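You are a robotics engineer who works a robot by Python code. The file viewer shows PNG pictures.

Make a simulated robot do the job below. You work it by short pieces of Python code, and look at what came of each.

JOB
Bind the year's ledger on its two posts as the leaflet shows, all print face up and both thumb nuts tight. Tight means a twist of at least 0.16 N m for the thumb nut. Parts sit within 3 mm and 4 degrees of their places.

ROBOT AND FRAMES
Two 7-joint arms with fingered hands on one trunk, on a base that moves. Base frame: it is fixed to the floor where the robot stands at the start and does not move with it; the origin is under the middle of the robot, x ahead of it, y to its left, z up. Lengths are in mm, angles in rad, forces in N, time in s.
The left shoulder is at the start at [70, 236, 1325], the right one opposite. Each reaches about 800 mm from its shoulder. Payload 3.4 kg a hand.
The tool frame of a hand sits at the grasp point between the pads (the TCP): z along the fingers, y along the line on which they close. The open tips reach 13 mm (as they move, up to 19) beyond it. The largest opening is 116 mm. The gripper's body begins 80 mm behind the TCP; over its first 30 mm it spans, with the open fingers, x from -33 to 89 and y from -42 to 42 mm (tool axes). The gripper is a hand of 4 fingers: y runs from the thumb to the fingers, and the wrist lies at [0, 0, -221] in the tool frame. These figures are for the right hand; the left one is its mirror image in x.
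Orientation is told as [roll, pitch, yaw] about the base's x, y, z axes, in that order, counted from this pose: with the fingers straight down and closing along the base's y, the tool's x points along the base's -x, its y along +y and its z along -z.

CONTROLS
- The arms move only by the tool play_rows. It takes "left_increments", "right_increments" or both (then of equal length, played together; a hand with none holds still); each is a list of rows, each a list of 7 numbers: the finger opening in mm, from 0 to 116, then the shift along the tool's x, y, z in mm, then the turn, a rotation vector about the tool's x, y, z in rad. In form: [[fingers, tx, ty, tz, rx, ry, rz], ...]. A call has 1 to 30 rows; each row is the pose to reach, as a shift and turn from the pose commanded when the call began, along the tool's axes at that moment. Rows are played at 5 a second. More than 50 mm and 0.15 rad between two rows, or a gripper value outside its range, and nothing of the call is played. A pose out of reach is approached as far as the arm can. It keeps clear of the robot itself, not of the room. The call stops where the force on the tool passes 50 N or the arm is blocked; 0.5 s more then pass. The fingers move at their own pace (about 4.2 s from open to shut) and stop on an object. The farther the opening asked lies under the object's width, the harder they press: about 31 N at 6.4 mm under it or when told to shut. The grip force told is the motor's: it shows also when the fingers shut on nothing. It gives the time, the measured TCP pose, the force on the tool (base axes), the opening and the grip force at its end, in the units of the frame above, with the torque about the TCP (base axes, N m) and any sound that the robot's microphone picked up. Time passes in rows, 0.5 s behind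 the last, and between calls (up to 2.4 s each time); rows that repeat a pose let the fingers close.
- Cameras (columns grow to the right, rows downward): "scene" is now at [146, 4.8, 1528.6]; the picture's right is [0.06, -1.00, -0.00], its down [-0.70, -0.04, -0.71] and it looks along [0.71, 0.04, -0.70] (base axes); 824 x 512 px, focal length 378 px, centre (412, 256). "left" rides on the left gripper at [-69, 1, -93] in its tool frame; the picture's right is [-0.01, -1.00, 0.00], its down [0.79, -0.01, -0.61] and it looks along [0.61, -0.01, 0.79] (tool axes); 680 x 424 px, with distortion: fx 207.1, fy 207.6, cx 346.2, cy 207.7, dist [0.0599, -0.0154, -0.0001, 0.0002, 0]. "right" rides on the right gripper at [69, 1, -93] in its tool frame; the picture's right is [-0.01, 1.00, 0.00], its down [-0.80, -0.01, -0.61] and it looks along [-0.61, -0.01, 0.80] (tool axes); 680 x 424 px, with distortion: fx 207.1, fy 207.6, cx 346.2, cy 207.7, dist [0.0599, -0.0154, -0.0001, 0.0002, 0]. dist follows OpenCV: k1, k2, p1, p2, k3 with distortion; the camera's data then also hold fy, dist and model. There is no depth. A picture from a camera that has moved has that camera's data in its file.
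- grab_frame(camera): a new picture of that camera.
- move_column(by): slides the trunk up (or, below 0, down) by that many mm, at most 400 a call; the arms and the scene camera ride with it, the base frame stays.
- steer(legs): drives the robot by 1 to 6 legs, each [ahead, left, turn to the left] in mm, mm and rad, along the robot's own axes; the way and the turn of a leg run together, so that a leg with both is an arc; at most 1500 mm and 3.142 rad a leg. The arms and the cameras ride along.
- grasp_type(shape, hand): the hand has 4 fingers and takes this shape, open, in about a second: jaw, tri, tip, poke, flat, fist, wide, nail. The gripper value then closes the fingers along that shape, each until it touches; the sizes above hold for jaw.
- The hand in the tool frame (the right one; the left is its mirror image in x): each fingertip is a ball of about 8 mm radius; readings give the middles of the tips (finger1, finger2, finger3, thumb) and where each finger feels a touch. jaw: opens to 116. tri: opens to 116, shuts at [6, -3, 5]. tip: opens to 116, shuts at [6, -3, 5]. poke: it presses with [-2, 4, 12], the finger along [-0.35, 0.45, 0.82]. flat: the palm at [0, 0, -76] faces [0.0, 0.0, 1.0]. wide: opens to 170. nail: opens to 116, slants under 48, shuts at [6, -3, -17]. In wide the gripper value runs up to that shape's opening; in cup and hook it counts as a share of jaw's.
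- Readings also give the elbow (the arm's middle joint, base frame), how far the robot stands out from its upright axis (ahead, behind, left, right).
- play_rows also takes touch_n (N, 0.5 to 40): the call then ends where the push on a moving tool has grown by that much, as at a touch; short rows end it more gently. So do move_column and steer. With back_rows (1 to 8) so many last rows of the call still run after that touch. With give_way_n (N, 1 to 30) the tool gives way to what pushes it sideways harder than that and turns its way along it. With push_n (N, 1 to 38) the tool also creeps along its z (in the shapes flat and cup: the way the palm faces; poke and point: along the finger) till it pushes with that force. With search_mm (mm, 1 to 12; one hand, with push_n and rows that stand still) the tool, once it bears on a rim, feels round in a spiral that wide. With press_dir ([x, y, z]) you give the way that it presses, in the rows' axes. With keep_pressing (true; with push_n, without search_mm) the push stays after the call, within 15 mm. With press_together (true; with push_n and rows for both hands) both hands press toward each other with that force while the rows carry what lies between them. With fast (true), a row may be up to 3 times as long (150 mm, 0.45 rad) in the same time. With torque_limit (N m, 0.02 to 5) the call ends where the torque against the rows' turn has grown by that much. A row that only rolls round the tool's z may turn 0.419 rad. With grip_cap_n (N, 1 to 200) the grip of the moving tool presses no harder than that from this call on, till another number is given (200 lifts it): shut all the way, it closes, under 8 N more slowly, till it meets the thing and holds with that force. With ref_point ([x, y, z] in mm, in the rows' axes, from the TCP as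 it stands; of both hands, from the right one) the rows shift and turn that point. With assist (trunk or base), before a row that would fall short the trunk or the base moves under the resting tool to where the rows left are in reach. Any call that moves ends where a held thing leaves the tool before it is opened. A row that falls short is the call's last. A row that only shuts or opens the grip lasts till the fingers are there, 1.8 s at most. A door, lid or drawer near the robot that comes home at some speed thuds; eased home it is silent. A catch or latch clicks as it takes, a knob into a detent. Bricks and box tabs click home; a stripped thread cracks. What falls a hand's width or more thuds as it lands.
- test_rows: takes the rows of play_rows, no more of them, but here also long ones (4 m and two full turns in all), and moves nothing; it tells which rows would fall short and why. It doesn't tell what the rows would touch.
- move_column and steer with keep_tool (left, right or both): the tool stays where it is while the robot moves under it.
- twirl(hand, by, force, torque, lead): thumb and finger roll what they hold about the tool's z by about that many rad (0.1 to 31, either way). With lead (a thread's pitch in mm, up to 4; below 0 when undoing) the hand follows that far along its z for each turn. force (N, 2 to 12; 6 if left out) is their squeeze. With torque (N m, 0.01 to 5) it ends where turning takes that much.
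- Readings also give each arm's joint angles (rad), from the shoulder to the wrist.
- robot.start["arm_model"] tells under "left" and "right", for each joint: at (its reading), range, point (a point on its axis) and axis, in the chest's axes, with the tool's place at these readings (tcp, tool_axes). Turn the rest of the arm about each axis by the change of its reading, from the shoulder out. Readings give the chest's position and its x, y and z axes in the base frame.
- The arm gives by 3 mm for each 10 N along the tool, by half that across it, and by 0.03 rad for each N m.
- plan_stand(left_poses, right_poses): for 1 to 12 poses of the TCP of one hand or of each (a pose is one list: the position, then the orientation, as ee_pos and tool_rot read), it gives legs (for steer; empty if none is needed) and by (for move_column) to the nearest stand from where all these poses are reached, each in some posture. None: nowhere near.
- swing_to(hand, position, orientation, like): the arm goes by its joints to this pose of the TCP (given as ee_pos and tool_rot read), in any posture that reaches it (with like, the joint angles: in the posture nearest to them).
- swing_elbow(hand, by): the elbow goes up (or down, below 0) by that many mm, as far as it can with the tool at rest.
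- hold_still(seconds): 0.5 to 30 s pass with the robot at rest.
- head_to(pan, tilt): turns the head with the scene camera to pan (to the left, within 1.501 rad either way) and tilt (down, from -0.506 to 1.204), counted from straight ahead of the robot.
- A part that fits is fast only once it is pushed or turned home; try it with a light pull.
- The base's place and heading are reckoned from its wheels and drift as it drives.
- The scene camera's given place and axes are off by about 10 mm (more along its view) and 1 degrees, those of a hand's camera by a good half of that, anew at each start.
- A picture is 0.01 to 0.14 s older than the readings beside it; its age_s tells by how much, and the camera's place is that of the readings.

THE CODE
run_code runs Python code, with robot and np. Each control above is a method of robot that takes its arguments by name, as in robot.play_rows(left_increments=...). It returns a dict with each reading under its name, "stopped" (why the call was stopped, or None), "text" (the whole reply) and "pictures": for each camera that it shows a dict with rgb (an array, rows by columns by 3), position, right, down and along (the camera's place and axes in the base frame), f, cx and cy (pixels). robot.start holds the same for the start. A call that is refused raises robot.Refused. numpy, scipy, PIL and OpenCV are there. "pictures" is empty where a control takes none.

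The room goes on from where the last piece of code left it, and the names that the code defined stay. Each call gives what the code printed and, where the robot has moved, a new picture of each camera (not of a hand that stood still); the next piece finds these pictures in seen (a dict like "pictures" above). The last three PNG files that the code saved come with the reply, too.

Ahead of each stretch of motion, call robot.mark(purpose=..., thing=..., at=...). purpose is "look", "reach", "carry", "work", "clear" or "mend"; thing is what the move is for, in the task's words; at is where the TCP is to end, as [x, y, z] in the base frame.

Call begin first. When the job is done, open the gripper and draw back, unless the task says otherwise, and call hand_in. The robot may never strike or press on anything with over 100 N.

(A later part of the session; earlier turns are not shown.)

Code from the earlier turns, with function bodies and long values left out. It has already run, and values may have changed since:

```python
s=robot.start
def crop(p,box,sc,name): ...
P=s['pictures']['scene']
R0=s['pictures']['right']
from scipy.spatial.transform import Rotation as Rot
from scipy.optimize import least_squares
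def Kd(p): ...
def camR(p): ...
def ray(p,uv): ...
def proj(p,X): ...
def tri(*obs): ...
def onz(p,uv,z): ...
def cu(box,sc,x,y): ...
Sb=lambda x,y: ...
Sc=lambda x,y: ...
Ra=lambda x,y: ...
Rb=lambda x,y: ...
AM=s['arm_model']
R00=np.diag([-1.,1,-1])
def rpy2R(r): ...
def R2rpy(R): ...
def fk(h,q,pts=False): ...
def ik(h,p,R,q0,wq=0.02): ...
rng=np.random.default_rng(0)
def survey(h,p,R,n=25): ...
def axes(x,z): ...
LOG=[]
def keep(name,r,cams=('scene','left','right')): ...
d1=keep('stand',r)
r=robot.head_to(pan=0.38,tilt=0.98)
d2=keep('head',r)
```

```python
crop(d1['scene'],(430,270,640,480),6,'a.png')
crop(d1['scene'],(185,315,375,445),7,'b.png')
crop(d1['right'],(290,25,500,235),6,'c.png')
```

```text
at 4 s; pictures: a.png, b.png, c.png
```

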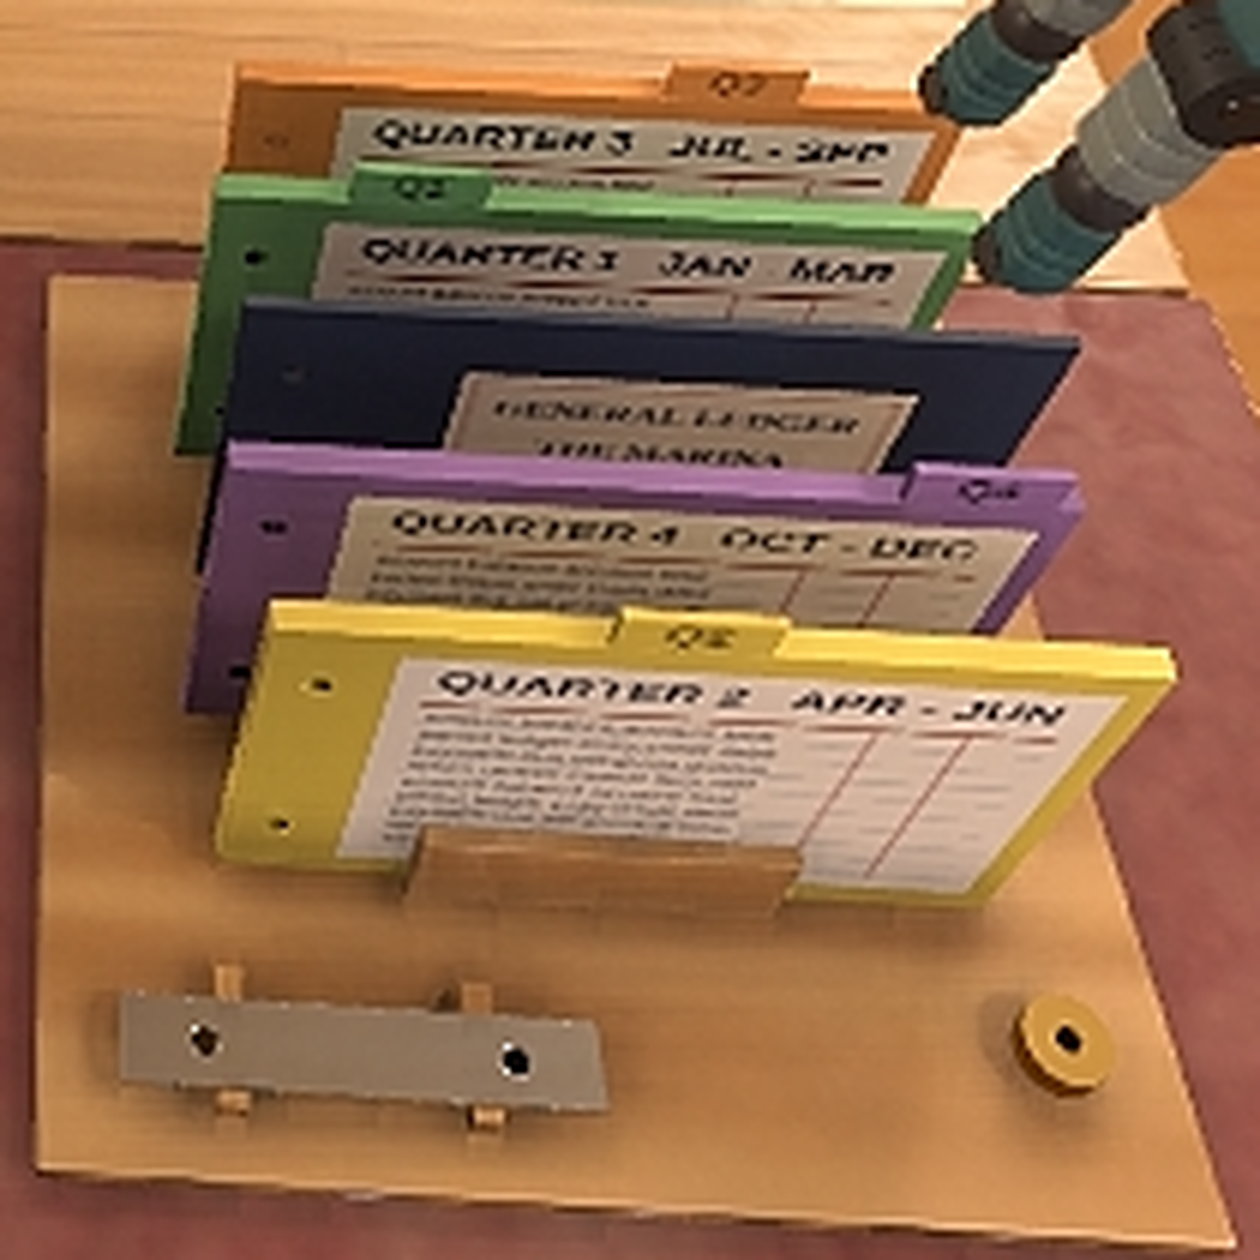

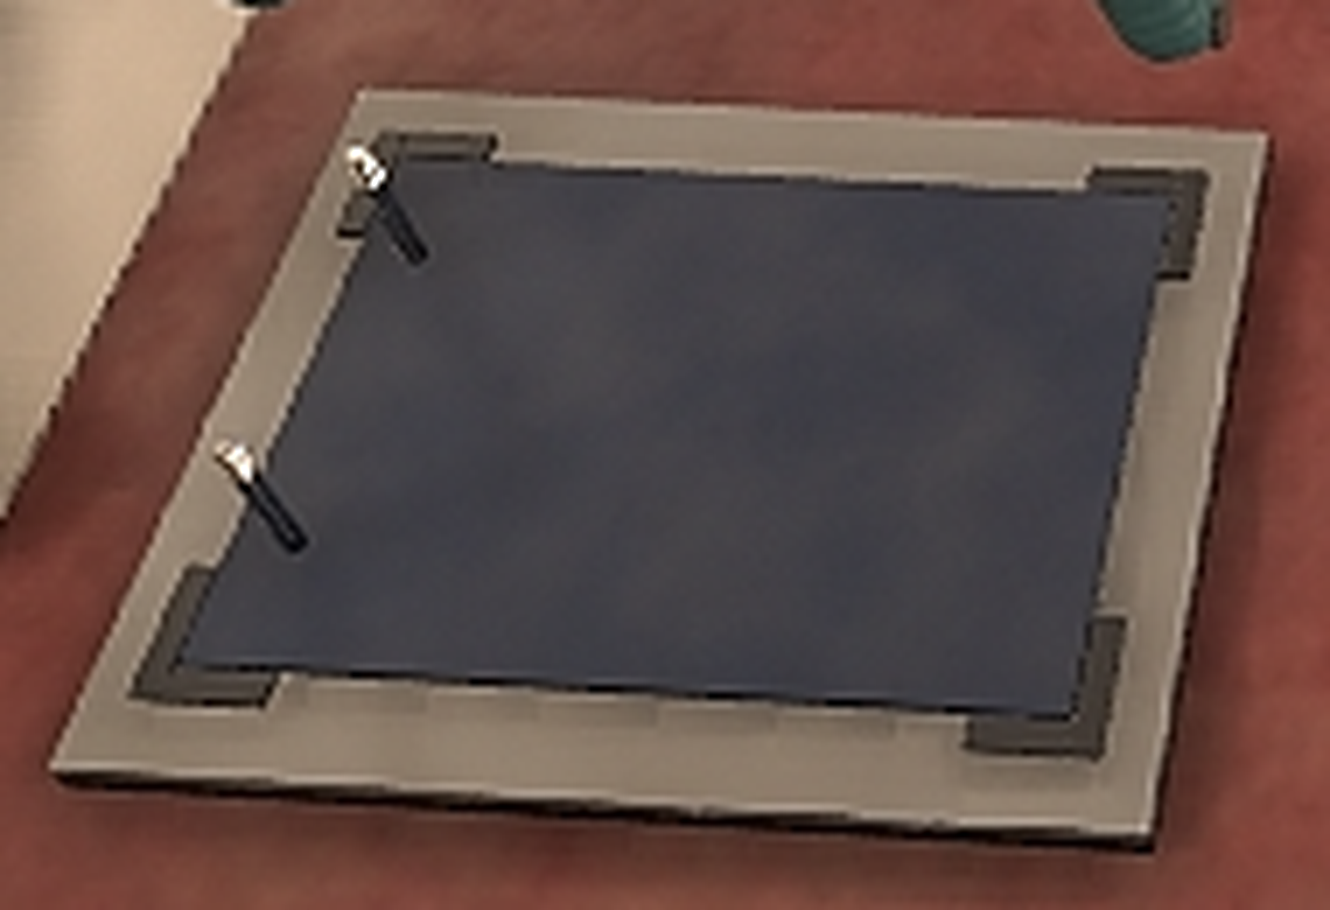

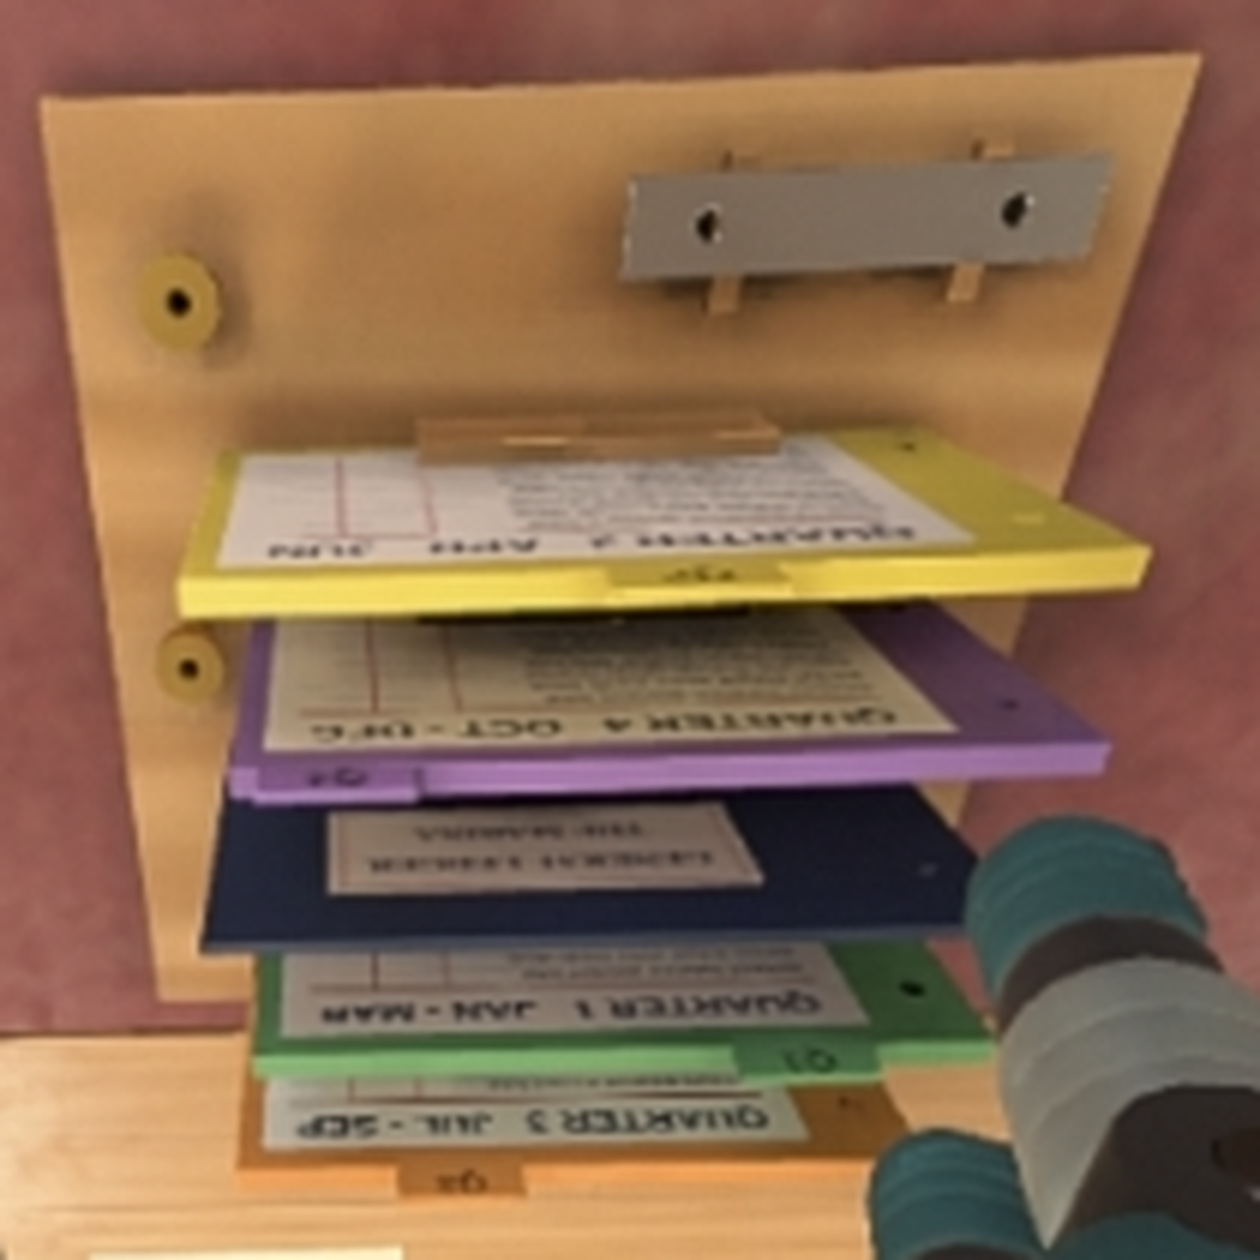

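```python
crop(d1['right'],(505,45,680,190),7,'a.png')
crop(d1['left'],(170,0,380,120),6,'b.png')
crop(d1['left'],(420,0,680,140),6,'c.png')
```

```text
at 4 s; pictures: a.png, b.png, c.png
```

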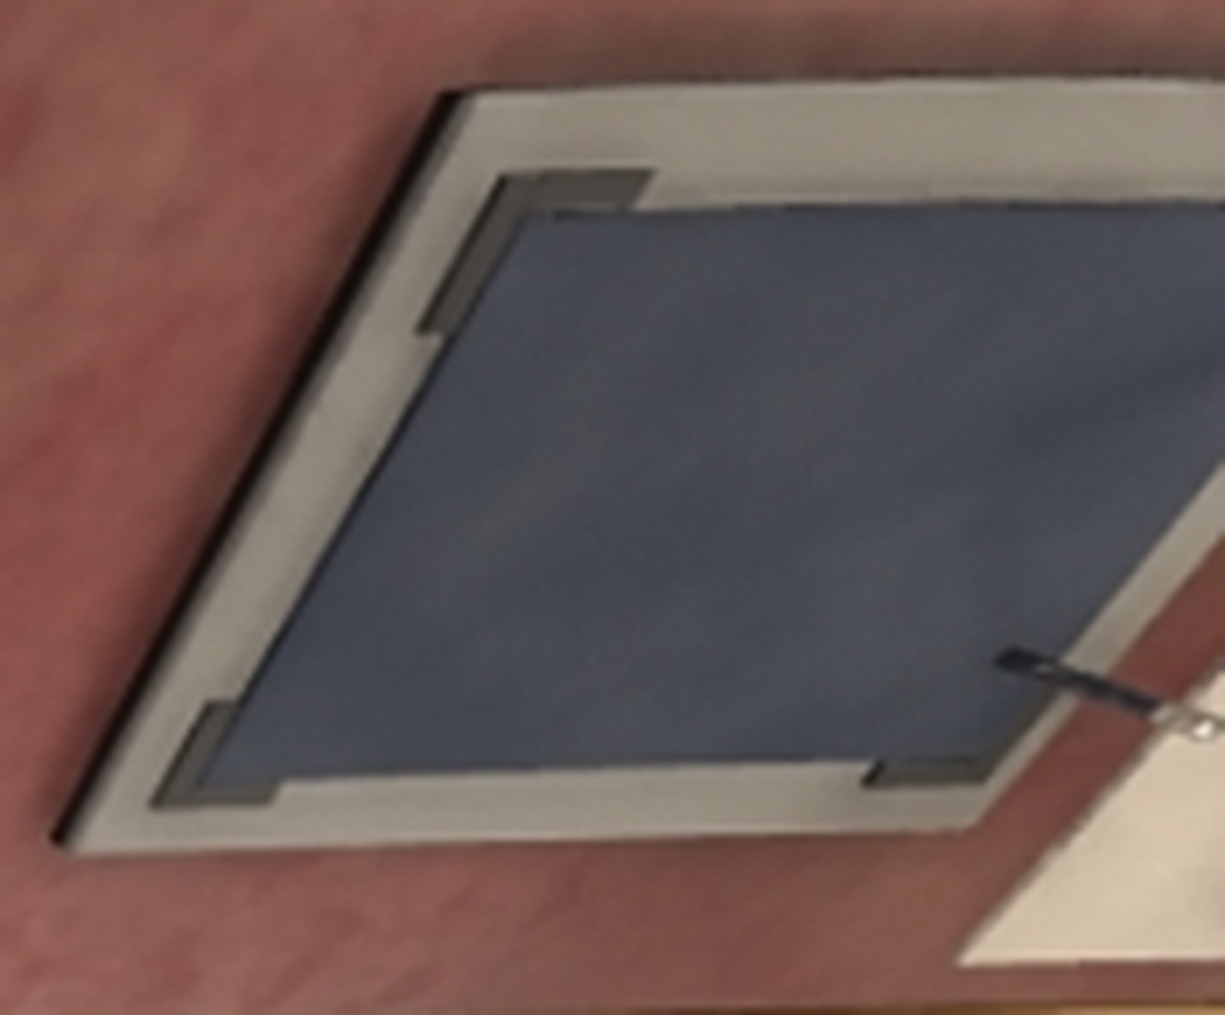

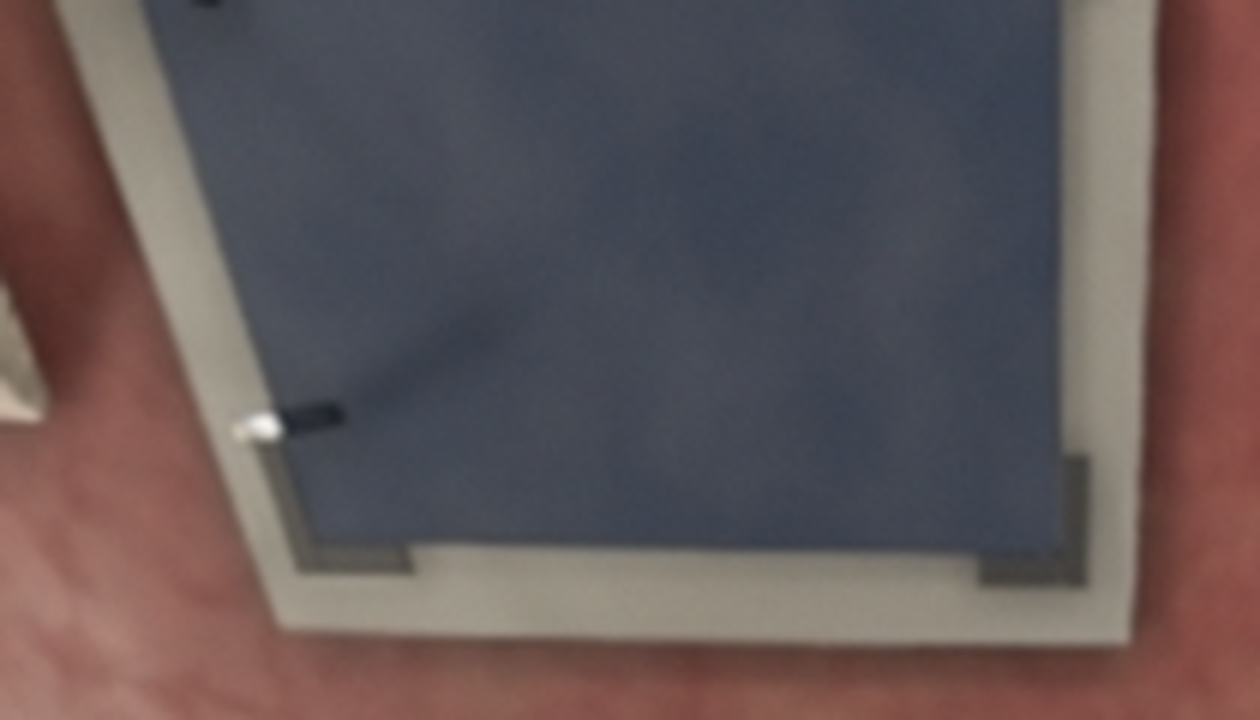

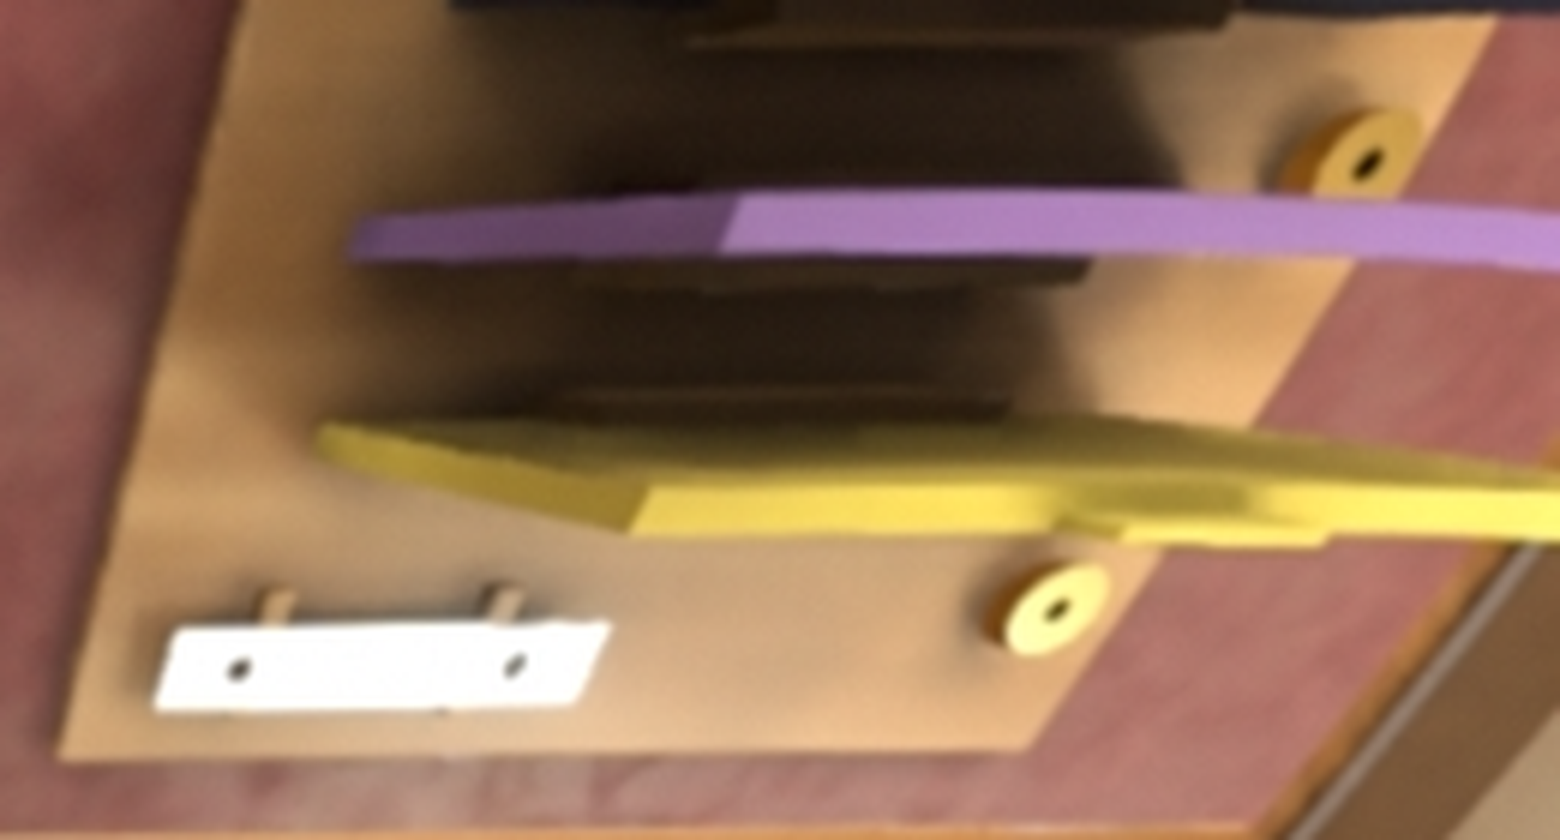

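```python
TH=-0.12
Wv=np.array([np.cos(TH),np.sin(TH),0]);Uv=np.array([-np.sin(TH),np.cos(TH),0]);Zv=np.array([0,0,1.])
CF=np.array([Wv,Uv,Zv]).T      # counter frame (w,u,z) -> base
B=lambda w,u,z:CF@np.array([w,u,z],float)
C=lambda X:np.array(X,float)@CF
OBS=[]  # (picture, camera, stand, name, uv)
def add(pic,cam,stand,box,sc,d):
    for k,(x,y) in d.items(): OBS.append((pic,cam,stand,k,np.array(cu(box,sc,x,y))))
add(P,'scene',0,(400,210),6,dict(boardFL=(57,957),boardFR=(1075,1118),boardBL=(184,311),nut1=(957,947),barL=(207,872),barR=(471,912),yTR=(1035,592),yBR=(908,853),yh1=(296,713),yh2=(315,557),nTR=(1018,347),oTR=(972,186),gTR=(960,264),yTL=(273,491),pTL=(265,377),gTL=(296,185),oTL=(332,105),nTL=(301,265)))
add(P,'scene',0,(190,230),6,dict(p1b=(346,422),p1t=(311,340),p2b=(447,256),p2t=(413,172),jFR=(910,660),jFL=(167,545),jBR=(1058,236)))
add(R0,'right',0,(300,100),6,dict(boardFL=(1100,217),boardFR=(210,140),boardBR=(174,764),nut1=(298,291),nut2=(254,536),barL=(955,308),barR=(722,288),yTR=(314,594),yBR=(305,383),yh1=(853,460),nTR=(279,826),oTR=(266,976),gTR=(296,897)))
add(R0,'right',0,(490,130),6,dict(p1b=(798,361),p1t=(944,439),p2b=(624,522),p2t=(746,602),jFR=(314,172),jFL=(1014,233),jBL=(600,611)))
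add(d1['scene'],'scene',1,(430,270),6,dict(boardFL=(37,1165),boardFR=(1234,1243),boardBL=(49,277),nut1=(1068,1039),barL=(205,1040),barR=(515,1060),yTR=(1177,678),yTL=(271,628),yBL=(217,858),yBR=(985,905),yh1=(280,824),yh2=(321,684),pTL=(228,468),pTR=(1086,512),ph2=(273,526),nTL=(245,310),nTR=(1080,348),gTL=(218,196),gTR=(982,232),gh2=(254,257),oTL=(237,81),oh2=(274,139),nh2=(294,375)))
add(d1['scene'],'scene',1,(185,315),7,dict(p1b=(296,544),p1t=(226,447),p2b=(418,256),p2t=(355,150),jFR=(1150,831),jFL=(50,766),jBL=(362,90),jBR=(1269,133),cFR=(1102,749),cFL=(132,690),cBR=(1207,172),cBL=(381,131)))
add(d1['right'],'right',1,(290,25),6,dict(boardFL=(1201,55),boardFR=(41,100),boardBR=(160,999),nut1=(178,302),nut2=(188,668),barL=(1016,210),barR=(709,225),yTR=(179,579),yTL=(1152,547),yBR=(219,451),yh1=(907,446),yh2=(1027,518),pTL=(1112,745),pTR=(230,769),ph2=(1008,704),nTR=(201,941),gTR=(253,1052),gh2=(912,988),oTR=(237,1166),oh2=(850,1103),nh2=(927,869)))
add(d1['right'],'right',1,(505,45),7,dict(jFR=(477,95),jBR=(73,855),jBL=(972,826),p2b=(1008,658),cFR=(512,177),cBR=(156,809)))
add(d1['left'],'left',1,(170,0),6,dict(jFL=(281,629),jFR=(1130,645),cFL=(297,574),cFR=(1087,587),p1b=(334,414),p1t=(238,431)))
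add(d1['left'],'left',1,(420,0),6,dict(boardFL=(61,759),boardFR=(1027,748),nut1=(1057,609),nut2=(1368,163),barL=(239,669),barR=(515,665),yTL=(630,533),pTL=(720,252),yBL=(312,455)))
CAL={c:np.zeros(6) for c in('scene','left','right')}
PTS={};STAND={1:np.zeros(3)}
LEVEL=[['boardFL','boardFR','boardBL','boardBR','yBL','yBR'],['jFL','jFR','jBL','jBR'],['cFL','cFR','cBL','cBR'],['p1b','p2b'],['p1t','p2t'],['barL','barR'],['nut1','nut2'],['yTL','yTR','pTL','pTR','gTL','gTR','oTL','oTR'],['nTL','nTR']]
def fix(p,cam,cal=None,st=None):
    c=CAL[cam] if cal is None else cal
    R=camR(p);q=dict(p);pos=p['position']+R@c[:3];R=R@Rot.from_rotvec(c[3:]/1000).as_matrix()
    if st is not None:
        Rz=Rot.from_rotvec([0,0,st[2]/1000]).as_matrix();pos=Rz@pos+np.r_[st[:2],0];R=Rz@R
    q['position']=pos;q['right'],q['down'],q['along']=R.T;return q
EXTRA=[]
def ba(show=True):
    names=sorted({o[3] for o in OBS if sum(q[3]==o[3] for q in OBS)>1})
    for n in names:
        if n not in PTS: PTS[n]=tri(*[(o[0],o[4]) for o in OBS if o[3]==n])[0]
    pics={}
    for o in OBS:
        if o[3] in names: pics.setdefault(id(o[0]),[o[0],o[1],o[2],[],[]]);pics[id(o[0])][3].append(names.index(o[3]));pics[id(o[0])][4].append(o[4])
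    pics=list(pics.values());cams=list(CAL);sts=sorted({p[2] for p in pics}-{1})
    n0=18+3*len(sts);n1=n0+6*len(pics)
    x0=np.r_[np.concatenate([CAL[c] for c in cams]),np.concatenate([STAND.get(t,np.zeros(3)) for t in sts]),np.zeros(6*len(pics)),np.concatenate([PTS[n] for n in names])]
    def f(x,rep=False):
        X=x[n1:].reshape(-1,3);out=[];cal={c:x[6*i:6*i+6] for i,c in enumerate(cams)}
        for j,(p,c,t,ix,uv) in enumerate(pics):
            st=None if t==1 else x[18+3*sts.index(t):][:3]
            e=proj(fix(p,c,cal[c]+x[n0+6*j:n0+6*j+6],st),X[ix])-np.array(uv);out.append(e.ravel()/0.4)
            if rep: print(c,t,len(ix),'rms %.2f'%np.sqrt((e**2).mean()),[(names[i],a.round(1).tolist()) for i,a in zip(ix,e) if np.abs(a).max()>1])
        out+=[cal['scene']/[7,7,12,12,12,12],cal['left']/[4,4,6,7,7,7],cal['right']/[4,4,6,7,7,7],x[18:n0]/np.tile([6,6,8],len(sts)),x[n0:n1]/np.tile([.4,.4,.4,1.2,1.2,1.2],len(pics))]
        for g in LEVEL:
            z=np.array([X[names.index(n),2] for n in g if n in names]);out.append((z-z.mean())/0.2)
        for a,b in(('p1b','p1t'),('p2b','p2t')): out.append((X[names.index(a),:2]-X[names.index(b),:2])/0.2)
        for g in EXTRA: out.append(g(cal,dict(zip(names,X))))
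        return np.concatenate(out)
    r=least_squares(f,x0,loss='soft_l1',f_scale=2,x_scale='jac');x=r.x
    sd=np.sqrt(np.diag(np.linalg.pinv(r.jac.T@r.jac)))
    for i,c in enumerate(cams): CAL[c]=x[6*i:6*i+6];print(c,CAL[c],'+-',sd[6*i:6*i+6])
    for i,t in enumerate(sts): STAND[t]=x[18+3*i:21+3*i];print('stand',t,STAND[t])
    f(x,True)
    for i,n in enumerate(names):
        PTS[n]=x[n1+3*i:n1+3*i+3]
        if show is True or (show and n in show): print(n,C(PTS[n]),sd[n1+3*i:n1+3*i+3])
ba()
```

```text
scene [ -3.41   2.29   5.08  -4.92 -13.04  -5.59] +- [3.4  3.45 5.48 3.15 4.63 3.94]
left [ 0.98 -2.86 -3.02 -0.88 -4.43 -7.57] +- [3.61 3.73 3.49 3.82 3.83 4.25]
right [-0.18 -1.23 -7.63 -4.93  2.32  5.06] +- [3.63 3.18 3.97 2.83 3.6  4.16]
stand 0 [ 0.74  0.98 -2.68]
scene 0 25 rms 0.38 [('oTR', [-0.0, -1.0]), ('p1t', [-1.6, -0.9])]
right 0 20 rms 0.22 []
scene 1 34 rms 0.20 []
right 1 27 rms 0.15 []
left 1 15 rms 0.15 []
barL [510.87  55.1  899.11] [3.49 2.88 6.43]
barR [511.43 -25.16 899.11] [3.52 3.09 6.43]
boardBL [759.49  99.88 886.93] [4.92 3.24 6.59]
boardBR [ 761.01 -199.29  886.93] [4.91 4.98 6.59]
boardFL [481.48  96.77 886.89] [3.53 2.94 6.58]
boardFR [ 483.82 -201.37  886.94] [3.83 4.47 6.59]
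cBR [688.19 253.81 895.59] [4.45 3.81 6.55]
cFL [529.82 484.95 895.62] [4.11 6.3  6.55]
cFR [531.69 252.27 895.6 ] [3.63 3.78 6.54]
gTL [ 691.75   57.14 1022.14] [4.1  2.98 5.15]
gTR [ 692.33 -151.58 1022.1 ] [4.08 4.24 5.15]
gh2 [692.04  44.2  994.26] [4.16 3.02 5.64]
jBL [702.1  500.84 890.84] [5.17 6.38 6.62]
jBR [705.01 240.5  890.84] [4.57 3.71 6.61]
jFL [513.55 498.62 890.8 ] [4.11 6.48 6.62]
jFR [515.7  238.31 890.82] [3.59 3.67 6.61]
nTL [ 648.84   51.67 1028.86] [3.93 2.92 5.28]
nTR [ 651.2  -162.72 1028.88] [3.92 4.26 5.27]
nh2 [650.47  35.6  998.  ] [3.85 2.96 5.56]
nut1 [ 525.67 -168.49  899.97] [3.68 4.17 6.46]
nut2 [ 624.86 -174.72  899.97] [3.85 4.4  6.46]
oTL [ 734.18   50.06 1022.13] [4.44 3.09 5.15]
oTR [ 733.65 -158.91 1022.14] [4.45 4.4  5.15]
oh2 [735.69  36.35 994.42] [4.55 3.12 5.69]
p1b [568.48 460.58 896.25] [4.14 5.94 6.61]
p1t [568.5  460.56 944.91] [4.13 5.94 6.09]
p2b [648.46 461.46 896.24] [4.62 5.91 6.61]
p2t [648.45 461.46 944.89] [4.62 5.91 6.09]
pTL [ 605.75   56.88 1022.15] [3.53 2.82 5.15]
pTR [ 606.99 -153.01 1022.15] [3.66 4.09 5.15]
ph2 [605.29  43.41 996.35] [3.61 2.89 5.54]
yBL [563.41  48.78 886.95] [3.57 2.92 6.58]
yBR [ 564.51 -161.16  886.95] [3.72 4.18 6.59]
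yTL [ 562.71   48.85 1022.12] [3.4  2.8  5.15]
yTR [ 564.03 -161.08 1022.15] [3.57 4.09 5.15]
yh1 [561.97  34.86 915.92] [3.53 2.92 6.32]
yh2 [562.38  34.1  995.74] [3.46 2.86 5.49]
at 4 s; pictures: none, as the robot has not moved
```

```python
from scipy.spatial.transform import Slerp
from scipy.ndimage import gaussian_filter1d
LAST=dict(r)
def upd(r):
    LAST.update({k:v for k,v in r.items() if k!='pictures'});return r
def pose(h): return np.array(LAST[h+'_ee_pos'],float),rpy2R(LAST[h+'_tool_rot'])
CMD={h:pose(h) for h in('left','right')};GR={'left':116,'right':116}
def path(h,wps,n=None,v=38,w=0.12,rnd=20):
    """wps: list of (pos,R,opening); rounded corners, eased ends"""
    ps=np.array([CMD[h][0]]+[a[0] for a in wps]);Rs=Rot.from_matrix([CMD[h][1]]+[a[1] for a in wps]);gs=[GR[h]]+[a[2] for a in wps]
    seg=[max(np.linalg.norm(ps[i+1]-ps[i])/v,(Rs[i].inv()*Rs[i+1]).magnitude()/w,1e-3) for i in range(len(wps))]
    T=np.r_[0,np.cumsum(seg)];t=np.linspace(0,T[-1],601)
    Pp=np.array([np.interp(t,T,ps[:,k]) for k in range(3)]).T
    if rnd and len(wps)>1:
        sg=min(rnd/v/T[-1]*600,140)
        E=np.r_[2*Pp[0]-Pp[:0:-1],Pp,2*Pp[-1]-Pp[-2::-1]];Pp=gaussian_filter1d(E,sg,axis=0)[600:1201]
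    if n is None: n=int(np.ceil(T[-1]))+2
    k=np.arange(1,n+1);sp=np.minimum(1,np.minimum(k,n+1-k)/2.6);a=np.cumsum(sp)/sp.sum()*T[-1];a=np.clip(a,0,T[-1])
    sl=Slerp(T,Rs)
    return [(np.array([np.interp(x,t,Pp[:,k]) for k in range(3)]),sl(x).as_matrix(),float(np.interp(x,T,gs))) for x in a]
def rows(h,pl):
    p0,R0_=CMD[h]
    return [[float(g),*map(float,R0_.T@(p-p0)),*map(float,Rot.from_matrix(R0_.T@R).as_rotvec())] for p,R,g in pl]
def mk(L,R):
    n=max(len(L or []),len(R or []));kw={}
    for h,pl in(('left',L),('right',R)):
        if pl: kw[h+'_increments']=rows(h,list(pl)+[pl[-1]]*(n-len(pl)))
    return kw
def test(L=None,R=None): print(robot.test_rows(**mk(L,R))['text'])
def state(h):
    p,R=pose(h)
    print(h,'wuz',C(p),'cmd',C(CMD[h][0]),'drot',Rot.from_matrix(R@CMD[h][1].T).as_rotvec().round(4).tolist(),'F',C(LAST[h+'_ft_force']),'T',C(LAST[h+'_wrist_torque']),'w',LAST[h+'_width'],'g',LAST[h+'_grip_force'],'\n  tips',LAST[h+'_fingertips'],'q',LAST[h+'_joint angles'])
KNOWN=set(s.keys())
def play(L=None,R=None,**kw):
    r=upd(robot.play_rows(**mk(L,R),**kw))
    for h,pl in(('left',L),('right',R)):
        if pl:
            GR[h]=pl[-1][2]
            CMD[h]=pose(h) if r['stopped'] or 'push_n' in kw or 'give_way_n' in kw else (pl[-1][0],pl[-1][1])
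            state(h)
    print('t',r['time'],'stopped',r['stopped'],{k:v for k,v in r.items() if k not in KNOWN});return r
Rz=lambda a:Rot.from_rotvec([0,0,a]).as_matrix()
RD=Rz(0.007)@axes(-Uv,-Zv)     # straight down, closing along w
RH=Rz(0.007)@axes(-Uv,Wv)      # left hand, pointing ahead
pR=path('right',[(B(610,-113,1085),RD,22)],n=20)
pL=path('left',[(B(545,205,1050),RH,116)],n=20)
test(pL,pR)
```

```text
left hand would fall short: row 7, 8, 9, 10, 11, 12, 13, 14, 15, 16, 17, 18, 19, 20 (row 7: joint 4 at its end (1 is at the shoulder); short by 7.0 mm and 0.087 rad; another posture of the arm reaches the last pose; with assist the robot looks for a place from which the rows are in reach)
left fingertips at the last pose, as now bent (base frame): [[571.0, 158.0, 985.0], [566.0, 120.0, 985.0], [566.0, 120.0, 1117.0], [570.0, 158.0, 1117.0]]
right fingertips at the last pose, as now bent (base frame): [[523.0, -197.0, 1081.0], [527.0, -159.0, 1081.0], [658.0, -174.0, 1081.0], [654.0, -212.0, 1081.0]]
at 4 s; pictures: scene
```

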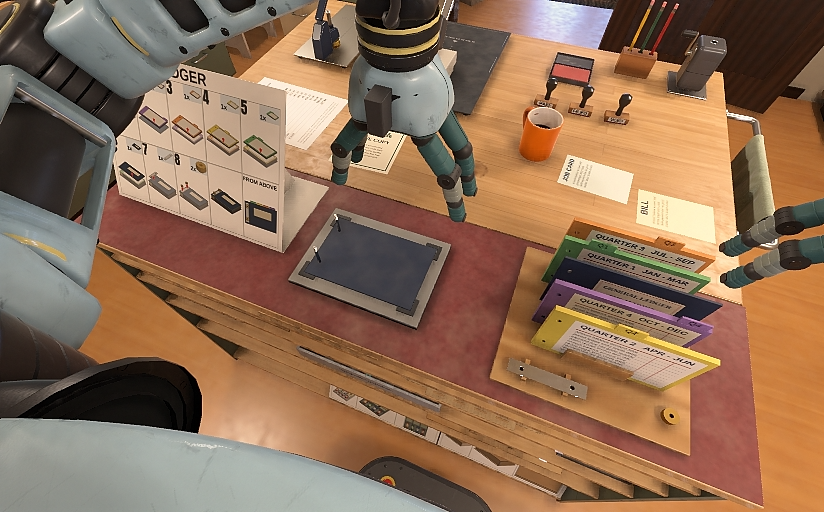

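```python
def chest(p,R):
    A=np.array(LAST['chest axes']).T;return A.T@(p-np.array(LAST['chest position'])),A.T@R
def sim(h,pl,q=None,every=3):
    q=np.array(LAST[h+'_joint angles'] if q is None else q,float)
    for i,(p,R,g) in enumerate(pl):
        q,e,m=ik(h,*chest(p,R),q)
        if i%every==every-1 or i==len(pl)-1: print(i,q,'e%.1f m%.2f'%(e,m),fk(h,q,True)[2][3].round())
    return q
Ry_=lambda a:Rot.from_rotvec(Uv*a).as_matrix()
for yaw in(0,-0.5):
    print('yaw',yaw)
    pL=path('left',[(B(560,300,1040),Ry_(-0.5)@Rz(-0.3)@RD,116),(B(570,230,1040),Rz(yaw)@RH,116)],n=22)
    sim('left',pL);test(pL)
pL=path('left',[(B(610,390,1000),RD,116)],n=14)
q=sim('left',pL)
sv=dict(CMD);CMD['left']=pL[-1][:2];p2=path('left',[(B(560,205,1045),RH,116)],n=16);CMD.update(sv)
sim('left',p2,q);test(pL+p2)
```

```text
yaw 0
2 [ 1.44  0.91 -1.15  2.18 -1.53  1.8  -0.08] e0.0 m0.21 [256. 436. -13.]
5 [ 1.31  1.05 -1.2   2.32 -1.76  1.61  0.24] e0.0 m0.19 [224. 460. -30.]
8 [ 1.17  1.13 -1.28  2.42 -2.07  1.47  0.61] e0.0 m0.10 [200. 472. -47.]
11 [ 1.01  1.13 -1.36  2.43 -2.43  1.42  1.03] e0.0 m0.08 [192. 471. -70.]
14 [ 1.97  0.69 -2.57  2.51 -2.86  1.27  2.02] e5.5 m0.00 [279. 399.  65.]
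17 [ 1.81  0.2  -2.57  2.39 -2.86  1.76  2.52] e29.0 m0.00 [336. 275.  42.]
20 [ 1.66  0.   -2.57  2.19 -2.86  2.01  2.69] e43.4 m0.00 [341. 222.   2.]
21 [ 1.66 -0.01 -2.57  2.17 -2.86  2.01  2.7 ] e47.7 m0.00 [341. 218.   1.]
left hand would fall short: row 15, 16, 17, 18, 19, 20, 21, 22 (row 15: joint 4, 5 at its end (1 is at the shoulder); short by 8.0 mm and 0.122 rad; another posture of the arm reaches the last pose; with assist the robot looks for a place from which the rows are in reach)
left fingertips at the last pose, as now bent (base frame): [[599.0, 179.0, 975.0], [594.0, 142.0, 975.0], [594.0, 142.0, 1107.0], [598.0, 180.0, 1107.0]]
yaw -0.5
2 [ 1.44  0.91 -1.15  2.18 -1.53  1.8  -0.07] e0.0 m0.21 [255. 436. -13.]
5 [ 1.31  1.05 -1.2   2.33 -1.76  1.61  0.24] e0.0 m0.19 [223. 460. -31.]
8 [ 1.16  1.13 -1.28  2.42 -2.08  1.46  0.62] e0.0 m0.10 [200. 472. -48.]
11 [ 1.01  1.13 -1.37  2.44 -2.45  1.41  1.04] e0.0 m0.08 [190. 472. -71.]
14 [-0.02  1.05 -0.53  2.51 -2.86  1.11  0.76] e11.7 m0.00 [  88.  466. -149.]
17 [-0.67 -0.23  0.    2.42 -2.53  0.78 -0.87] e0.0 m0.09 [ -75.  175. -227.]
20 [-0.67 -0.06 -0.02  2.19 -1.64  0.5  -1.58] e0.0 m0.32 [ -79.  220. -232.]
21 [-0.66 -0.09  0.    2.15 -1.52  0.55 -1.71] e0.0 m0.31 [ -76.  211. -234.]
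left hand would fall short: row 14, 15, 16, 17, 18, 19, 20, 21, 22 (row 14: joint 4 at its end (1 is at the shoulder); short by 3.0 mm and 0.052 rad; another posture of the arm reaches the last pose; with assist the robot looks for a place from which the rows are in reach)
left fingertips at the last pose, as now bent (base frame): [[606.0, 174.0, 975.0], [585.0, 143.0, 975.0], [584.0, 143.0, 1107.0], [606.0, 174.0, 1107.0]]
2 [ 1.45  0.88 -1.18  2.08 -1.49  1.87 -0.11] e0.0 m0.14 [261. 430. -12.]
5 [ 1.35  0.98 -1.24  2.05 -1.62  1.75  0.14] e0.0 m0.25 [240. 448. -29.]
8 [ 1.25  1.04 -1.29  1.97 -1.72  1.63  0.38] e0.0 m0.37 [224. 457. -44.]
11 [ 1.15  1.05 -1.32  1.84 -1.8   1.51  0.64] e0.0 m0.49 [216. 460. -58.]
13 [ 1.12  1.04 -1.33  1.78 -1.82  1.47  0.73] e0.0 m0.54 [215. 459. -64.]
2 [ 1.07  1.13 -1.35  2.05 -2.05  1.32  0.95] e0.0 m0.46 [194. 472. -61.]
5 [ 0.96  1.17 -1.4   2.32 -2.55  1.25  1.29] e0.0 m0.19 [179. 477. -72.]
8 [ 1.92  0.61 -2.57  2.42 -2.86  1.31  2.28] e10.5 m0.00 [293. 381.  58.]
11 [ 1.77  0.15 -2.57  2.33 -2.86  1.8   2.63] e22.4 m0.00 [339. 263.  30.]
14 [ 1.67 -0.05 -2.57  2.19 -2.86  2.01  2.71] e35.0 m0.00 [340. 207.   3.]
15 [ 1.67 -0.07 -2.57  2.18 -2.86  2.01  2.71] e40.2 m0.00 [340. 202.   4.]
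left hand would fall short: row 22, 23, 24, 25, 26, 27, 28, 29, 30 (row 22: joint 5 at its end (1 is at the shoulder); short by 5.0 mm and 0.035 rad; another posture of the arm reaches the last pose; with assist the robot looks for a place from which the rows are in reach)
left fingertips at the last pose, as now bent (base frame): [[586.0, 156.0, 980.0], [581.0, 118.0, 980.0], [581.0, 118.0, 1112.0], [585.0, 156.0, 1112.0]]
at 4 s; pictures: scene
```

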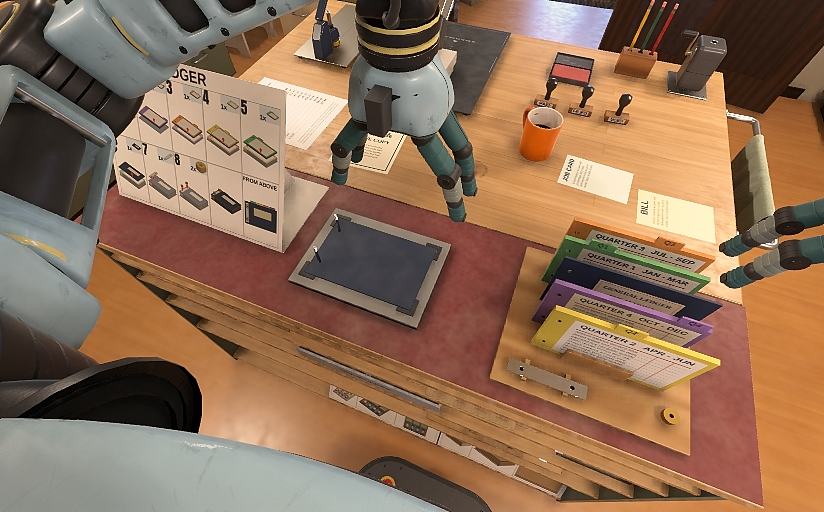

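```python
pr=B(550,205,1050)
qr,e,m=ik('left',*chest(pr,RH),np.array([0.5,0.6,-1.4,2.1,-0.95,-1.35,-1.55]));print(qr,e,m)
q0=np.array(LAST['left_joint angles']);A=np.array(LAST['chest axes']).T
for a in np.linspace(0,1,9):
    p,R,pp=fk('left',q0+(qr-q0)*a,True);f=lambda x:C(A@x+LAST['chest position']).round()
    print(f(p),'wrist',f(pp[5]),'elbow',f(pp[3]))
sv=dict(CMD);CMD['left']=(B(615,205,1050),RH);p2=path('left',[(B(610,390,980),RD,116)],n=16);CMD.update(sv)
sim('left',p2,qr,2)
print('leaflet top right',C(tri((fix(d1['scene'],'scene'),(155,225)),(fix(P,'scene',st=STAND[0]),(190,153)))[0]),C(onz(fix(d1['scene'],'scene'),(181,394),882)))
```

```text
[ 0.35  0.7  -1.54  2.14 -1.2  -1.51 -1.46] 0.009848752176306517 0.3755232807812794
[ 528.  260. 1221.] wrist [ 528.  260. 1442.] elbow [ 428.  524. 1327.]
[ 521.  168. 1177.] wrist [ 540.  251. 1381.] elbow [ 428.  521. 1295.]
[ 512.   88. 1163.] wrist [ 541.  243. 1319.] elbow [ 423.  518. 1262.]
[ 516.   33. 1168.] wrist [ 529.  235. 1258.] elbow [ 413.  515. 1230.]
[ 534.    9. 1178.] wrist [ 506.  227. 1201.] elbow [ 399.  512. 1200.]
[ 563.   19. 1174.] wrist [ 473.  220. 1151.] elbow [ 379.  509. 1173.]
[ 586.   61. 1149.] wrist [ 432.  214. 1107.] elbow [ 355.  506. 1148.]
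[ 586.  126. 1104.] wrist [ 383.  208. 1074.] elbow [ 328.  503. 1127.]
[ 550.  205. 1050.] wrist [ 329.  203. 1050.] elbow [ 297.  500. 1111.]
1 [ 0.45  0.73 -1.41  2.12 -0.9  -1.36 -1.49] e0.0 m0.40 [ 169.  398. -197.]
3 [ 0.48  0.85 -1.34  2.24 -0.57 -1.34 -1.6 ] e0.0 m0.27 [ 167.  423. -175.]
5 [ 0.54  0.95 -1.25  2.31 -0.21 -1.31 -1.7 ] e0.0 m0.20 [ 168.  444. -149.]
7 [ 0.62  1.04 -1.17  2.31  0.18 -1.28 -1.82] e0.0 m0.21 [ 170.  458. -125.]
9 [ 0.69  1.08 -1.11  2.23  0.55 -1.28 -1.98] e0.0 m0.28 [ 174.  465. -108.]
11 [ 0.76  1.07 -1.07  2.09  0.86 -1.34 -2.17] e0.0 m0.42 [ 182.  465. -101.]
13 [ 0.82  1.02 -1.05  1.89  1.09 -1.46 -2.36] e0.0 m0.55 [ 196.  457. -101.]
15 [ 0.85  0.98 -1.05  1.76  1.18 -1.54 -2.46] e0.0 m0.47 [ 207.  449. -103.]
leaflet top right [ 679.65  526.09 1174.02] [565.83 548.75 882.  ]
at 4 s; pictures: none, as the robot has not moved
```

```python
robot.mark(purpose='reach',thing='Quarter 4 section',at=B(610,-113,1085).tolist())
r=play(R=path('right',[(B(610,-113,1085),RD,22)],n=17))
robot.mark(purpose='reach',thing='Quarter 4 section (to take it over)',at=pr.tolist())
r=upd(robot.grasp_type(shape='wide',hand='left'));GR['left']=170
print(r['left_fingertips'],r['left_width'])
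d3=keep('wide',r)
r=upd(robot.swing_to(hand='left',position=pr.tolist(),orientation=R2rpy(RH).tolist(),like=[0.3,0.65,-1.3,2.14,-1.1,-1.35,-1.55]))
CMD['left']=(pr,RH);print(r['text']);state('left')
d4=keep('ready',r)
```

```text
right wuz [ 609.81 -113.82 1085.  ] cmd [ 610. -113. 1085.] drot [0.0026, 0.0047, -0.0028] F [-0.3  -0.04  0.3 ] T [ 0.01  0.01 -0.01] w 21.1 g 0.0 
  tips [[18.7, 17.7, 4.2], [-18.5, 18.9, 4.2], [-19.1, -19.1, 4.1], [19.1, -18.9, 5.4]] q [-0.946, 2.372, 0.747, 1.871, -1.222, 1.126, 0.834]
t 8.5 stopped None {"right joints allow a turn about the tool's z of": [2.269, -3.84]}
[[-18.1, 94.0, -12.8], [19.1, 94.2, -12.4], [18.7, -94.5, -13.3], [-19.3, -95.1, -12.9]] 169.8
time: 13.9
left_ee_pos: [570.6, 136.8, 1050.5]
left_tool_rot: [-1.569, -0.002, 1.461]
left_ft_force: [0.1, 0.5, 0.6]
left_wrist_torque: [0.04, 0.01, 0.05]
left_width: 169.9
left_grip_force: 0.1
left_shape: wide
left_fingertips: [[-18.4, 95.4, -14.0], [19.5, 94.0, -14.5], [19.2, -94.5, -14.1], [-18.6, -95.4, -13.7]]
left_joint angles: [0.169, 0.688, -1.367, 2.145, -1.286, -1.393, -1.499]
left_elbow: [319.5, 462.8, 1098.2]
right_ee_pos: [590.4, -185.4, 1086.9]
right_tool_rot: [0.005, -0.004, 1.455]
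right_ft_force: [-0.3, 0.4, 0.4]
right_wrist_torque: [-0.03, -0.02, 0.02]
right_width: 21.1
right_grip_force: 0.0
right_shape: jaw
right_fingertips: [[18.2, 18.8, 4.3], [-18.5, 18.9, 4.2], [-19.1, -19.1, 4.1], [19.1, -18.9, 5.4]]
right_joint angles: [-0.949, 2.374, 0.747, 1.866, -1.218, 1.127, 0.829]
right_elbow: [365.3, -347.0, 1429.0]
trunk travel left (down, up): [-831.0, 109.0]
robot x, y, heading: [159.8, 87.6, -0.119]
stands out: [519.0, 263.0, 453.0, 490.0]
chest position: [162.0, 89.1, 1324.8]
chest axes: [[0.9928, -0.1199, -0.002], [0.1199, 0.9928, 0.0003], [0.0019, -0.0005, 1.0]]
head pan, tilt: [0.379, 0.981]
left wuz [ 550.12  204.12 1050.5 ] cmd [ 550.  205. 1050.] drot [0.0022, 0.0016, 0.0032] F [0.04 0.51 0.6 ] T [0.04 0.01 0.05] w 169.9 g 0.1 
  tips [[-18.4, 95.4, -14.0], [19.5, 94.0, -14.5], [19.2, -94.5, -14.1], [-18.6, -95.4, -13.7]] q [0.169, 0.688, -1.367, 2.145, -1.286, -1.393, -1.499]
at 14 s; pictures: scene, right, left
```

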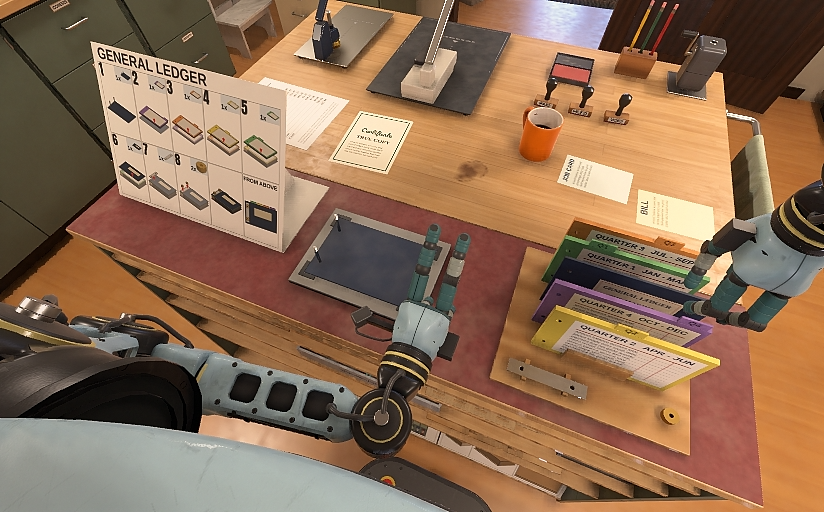

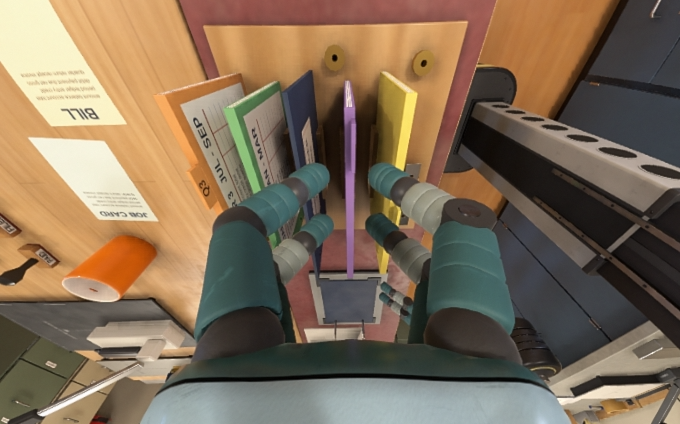

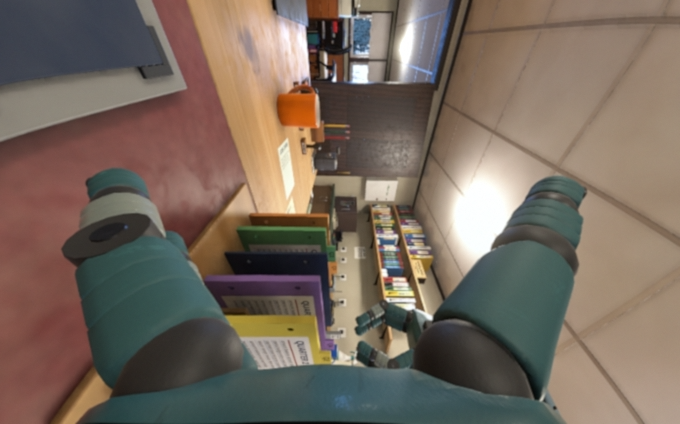

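```python
crop(d4['scene'],(85,35,295,255),6,'a.png')
crop(d4['right'],(150,10,480,240),4.5,'b.png')
crop(d4['right'],(270,200,430,345),8,'c.png')
```

```text
at 14 s; pictures: a.png, b.png, c.png
```

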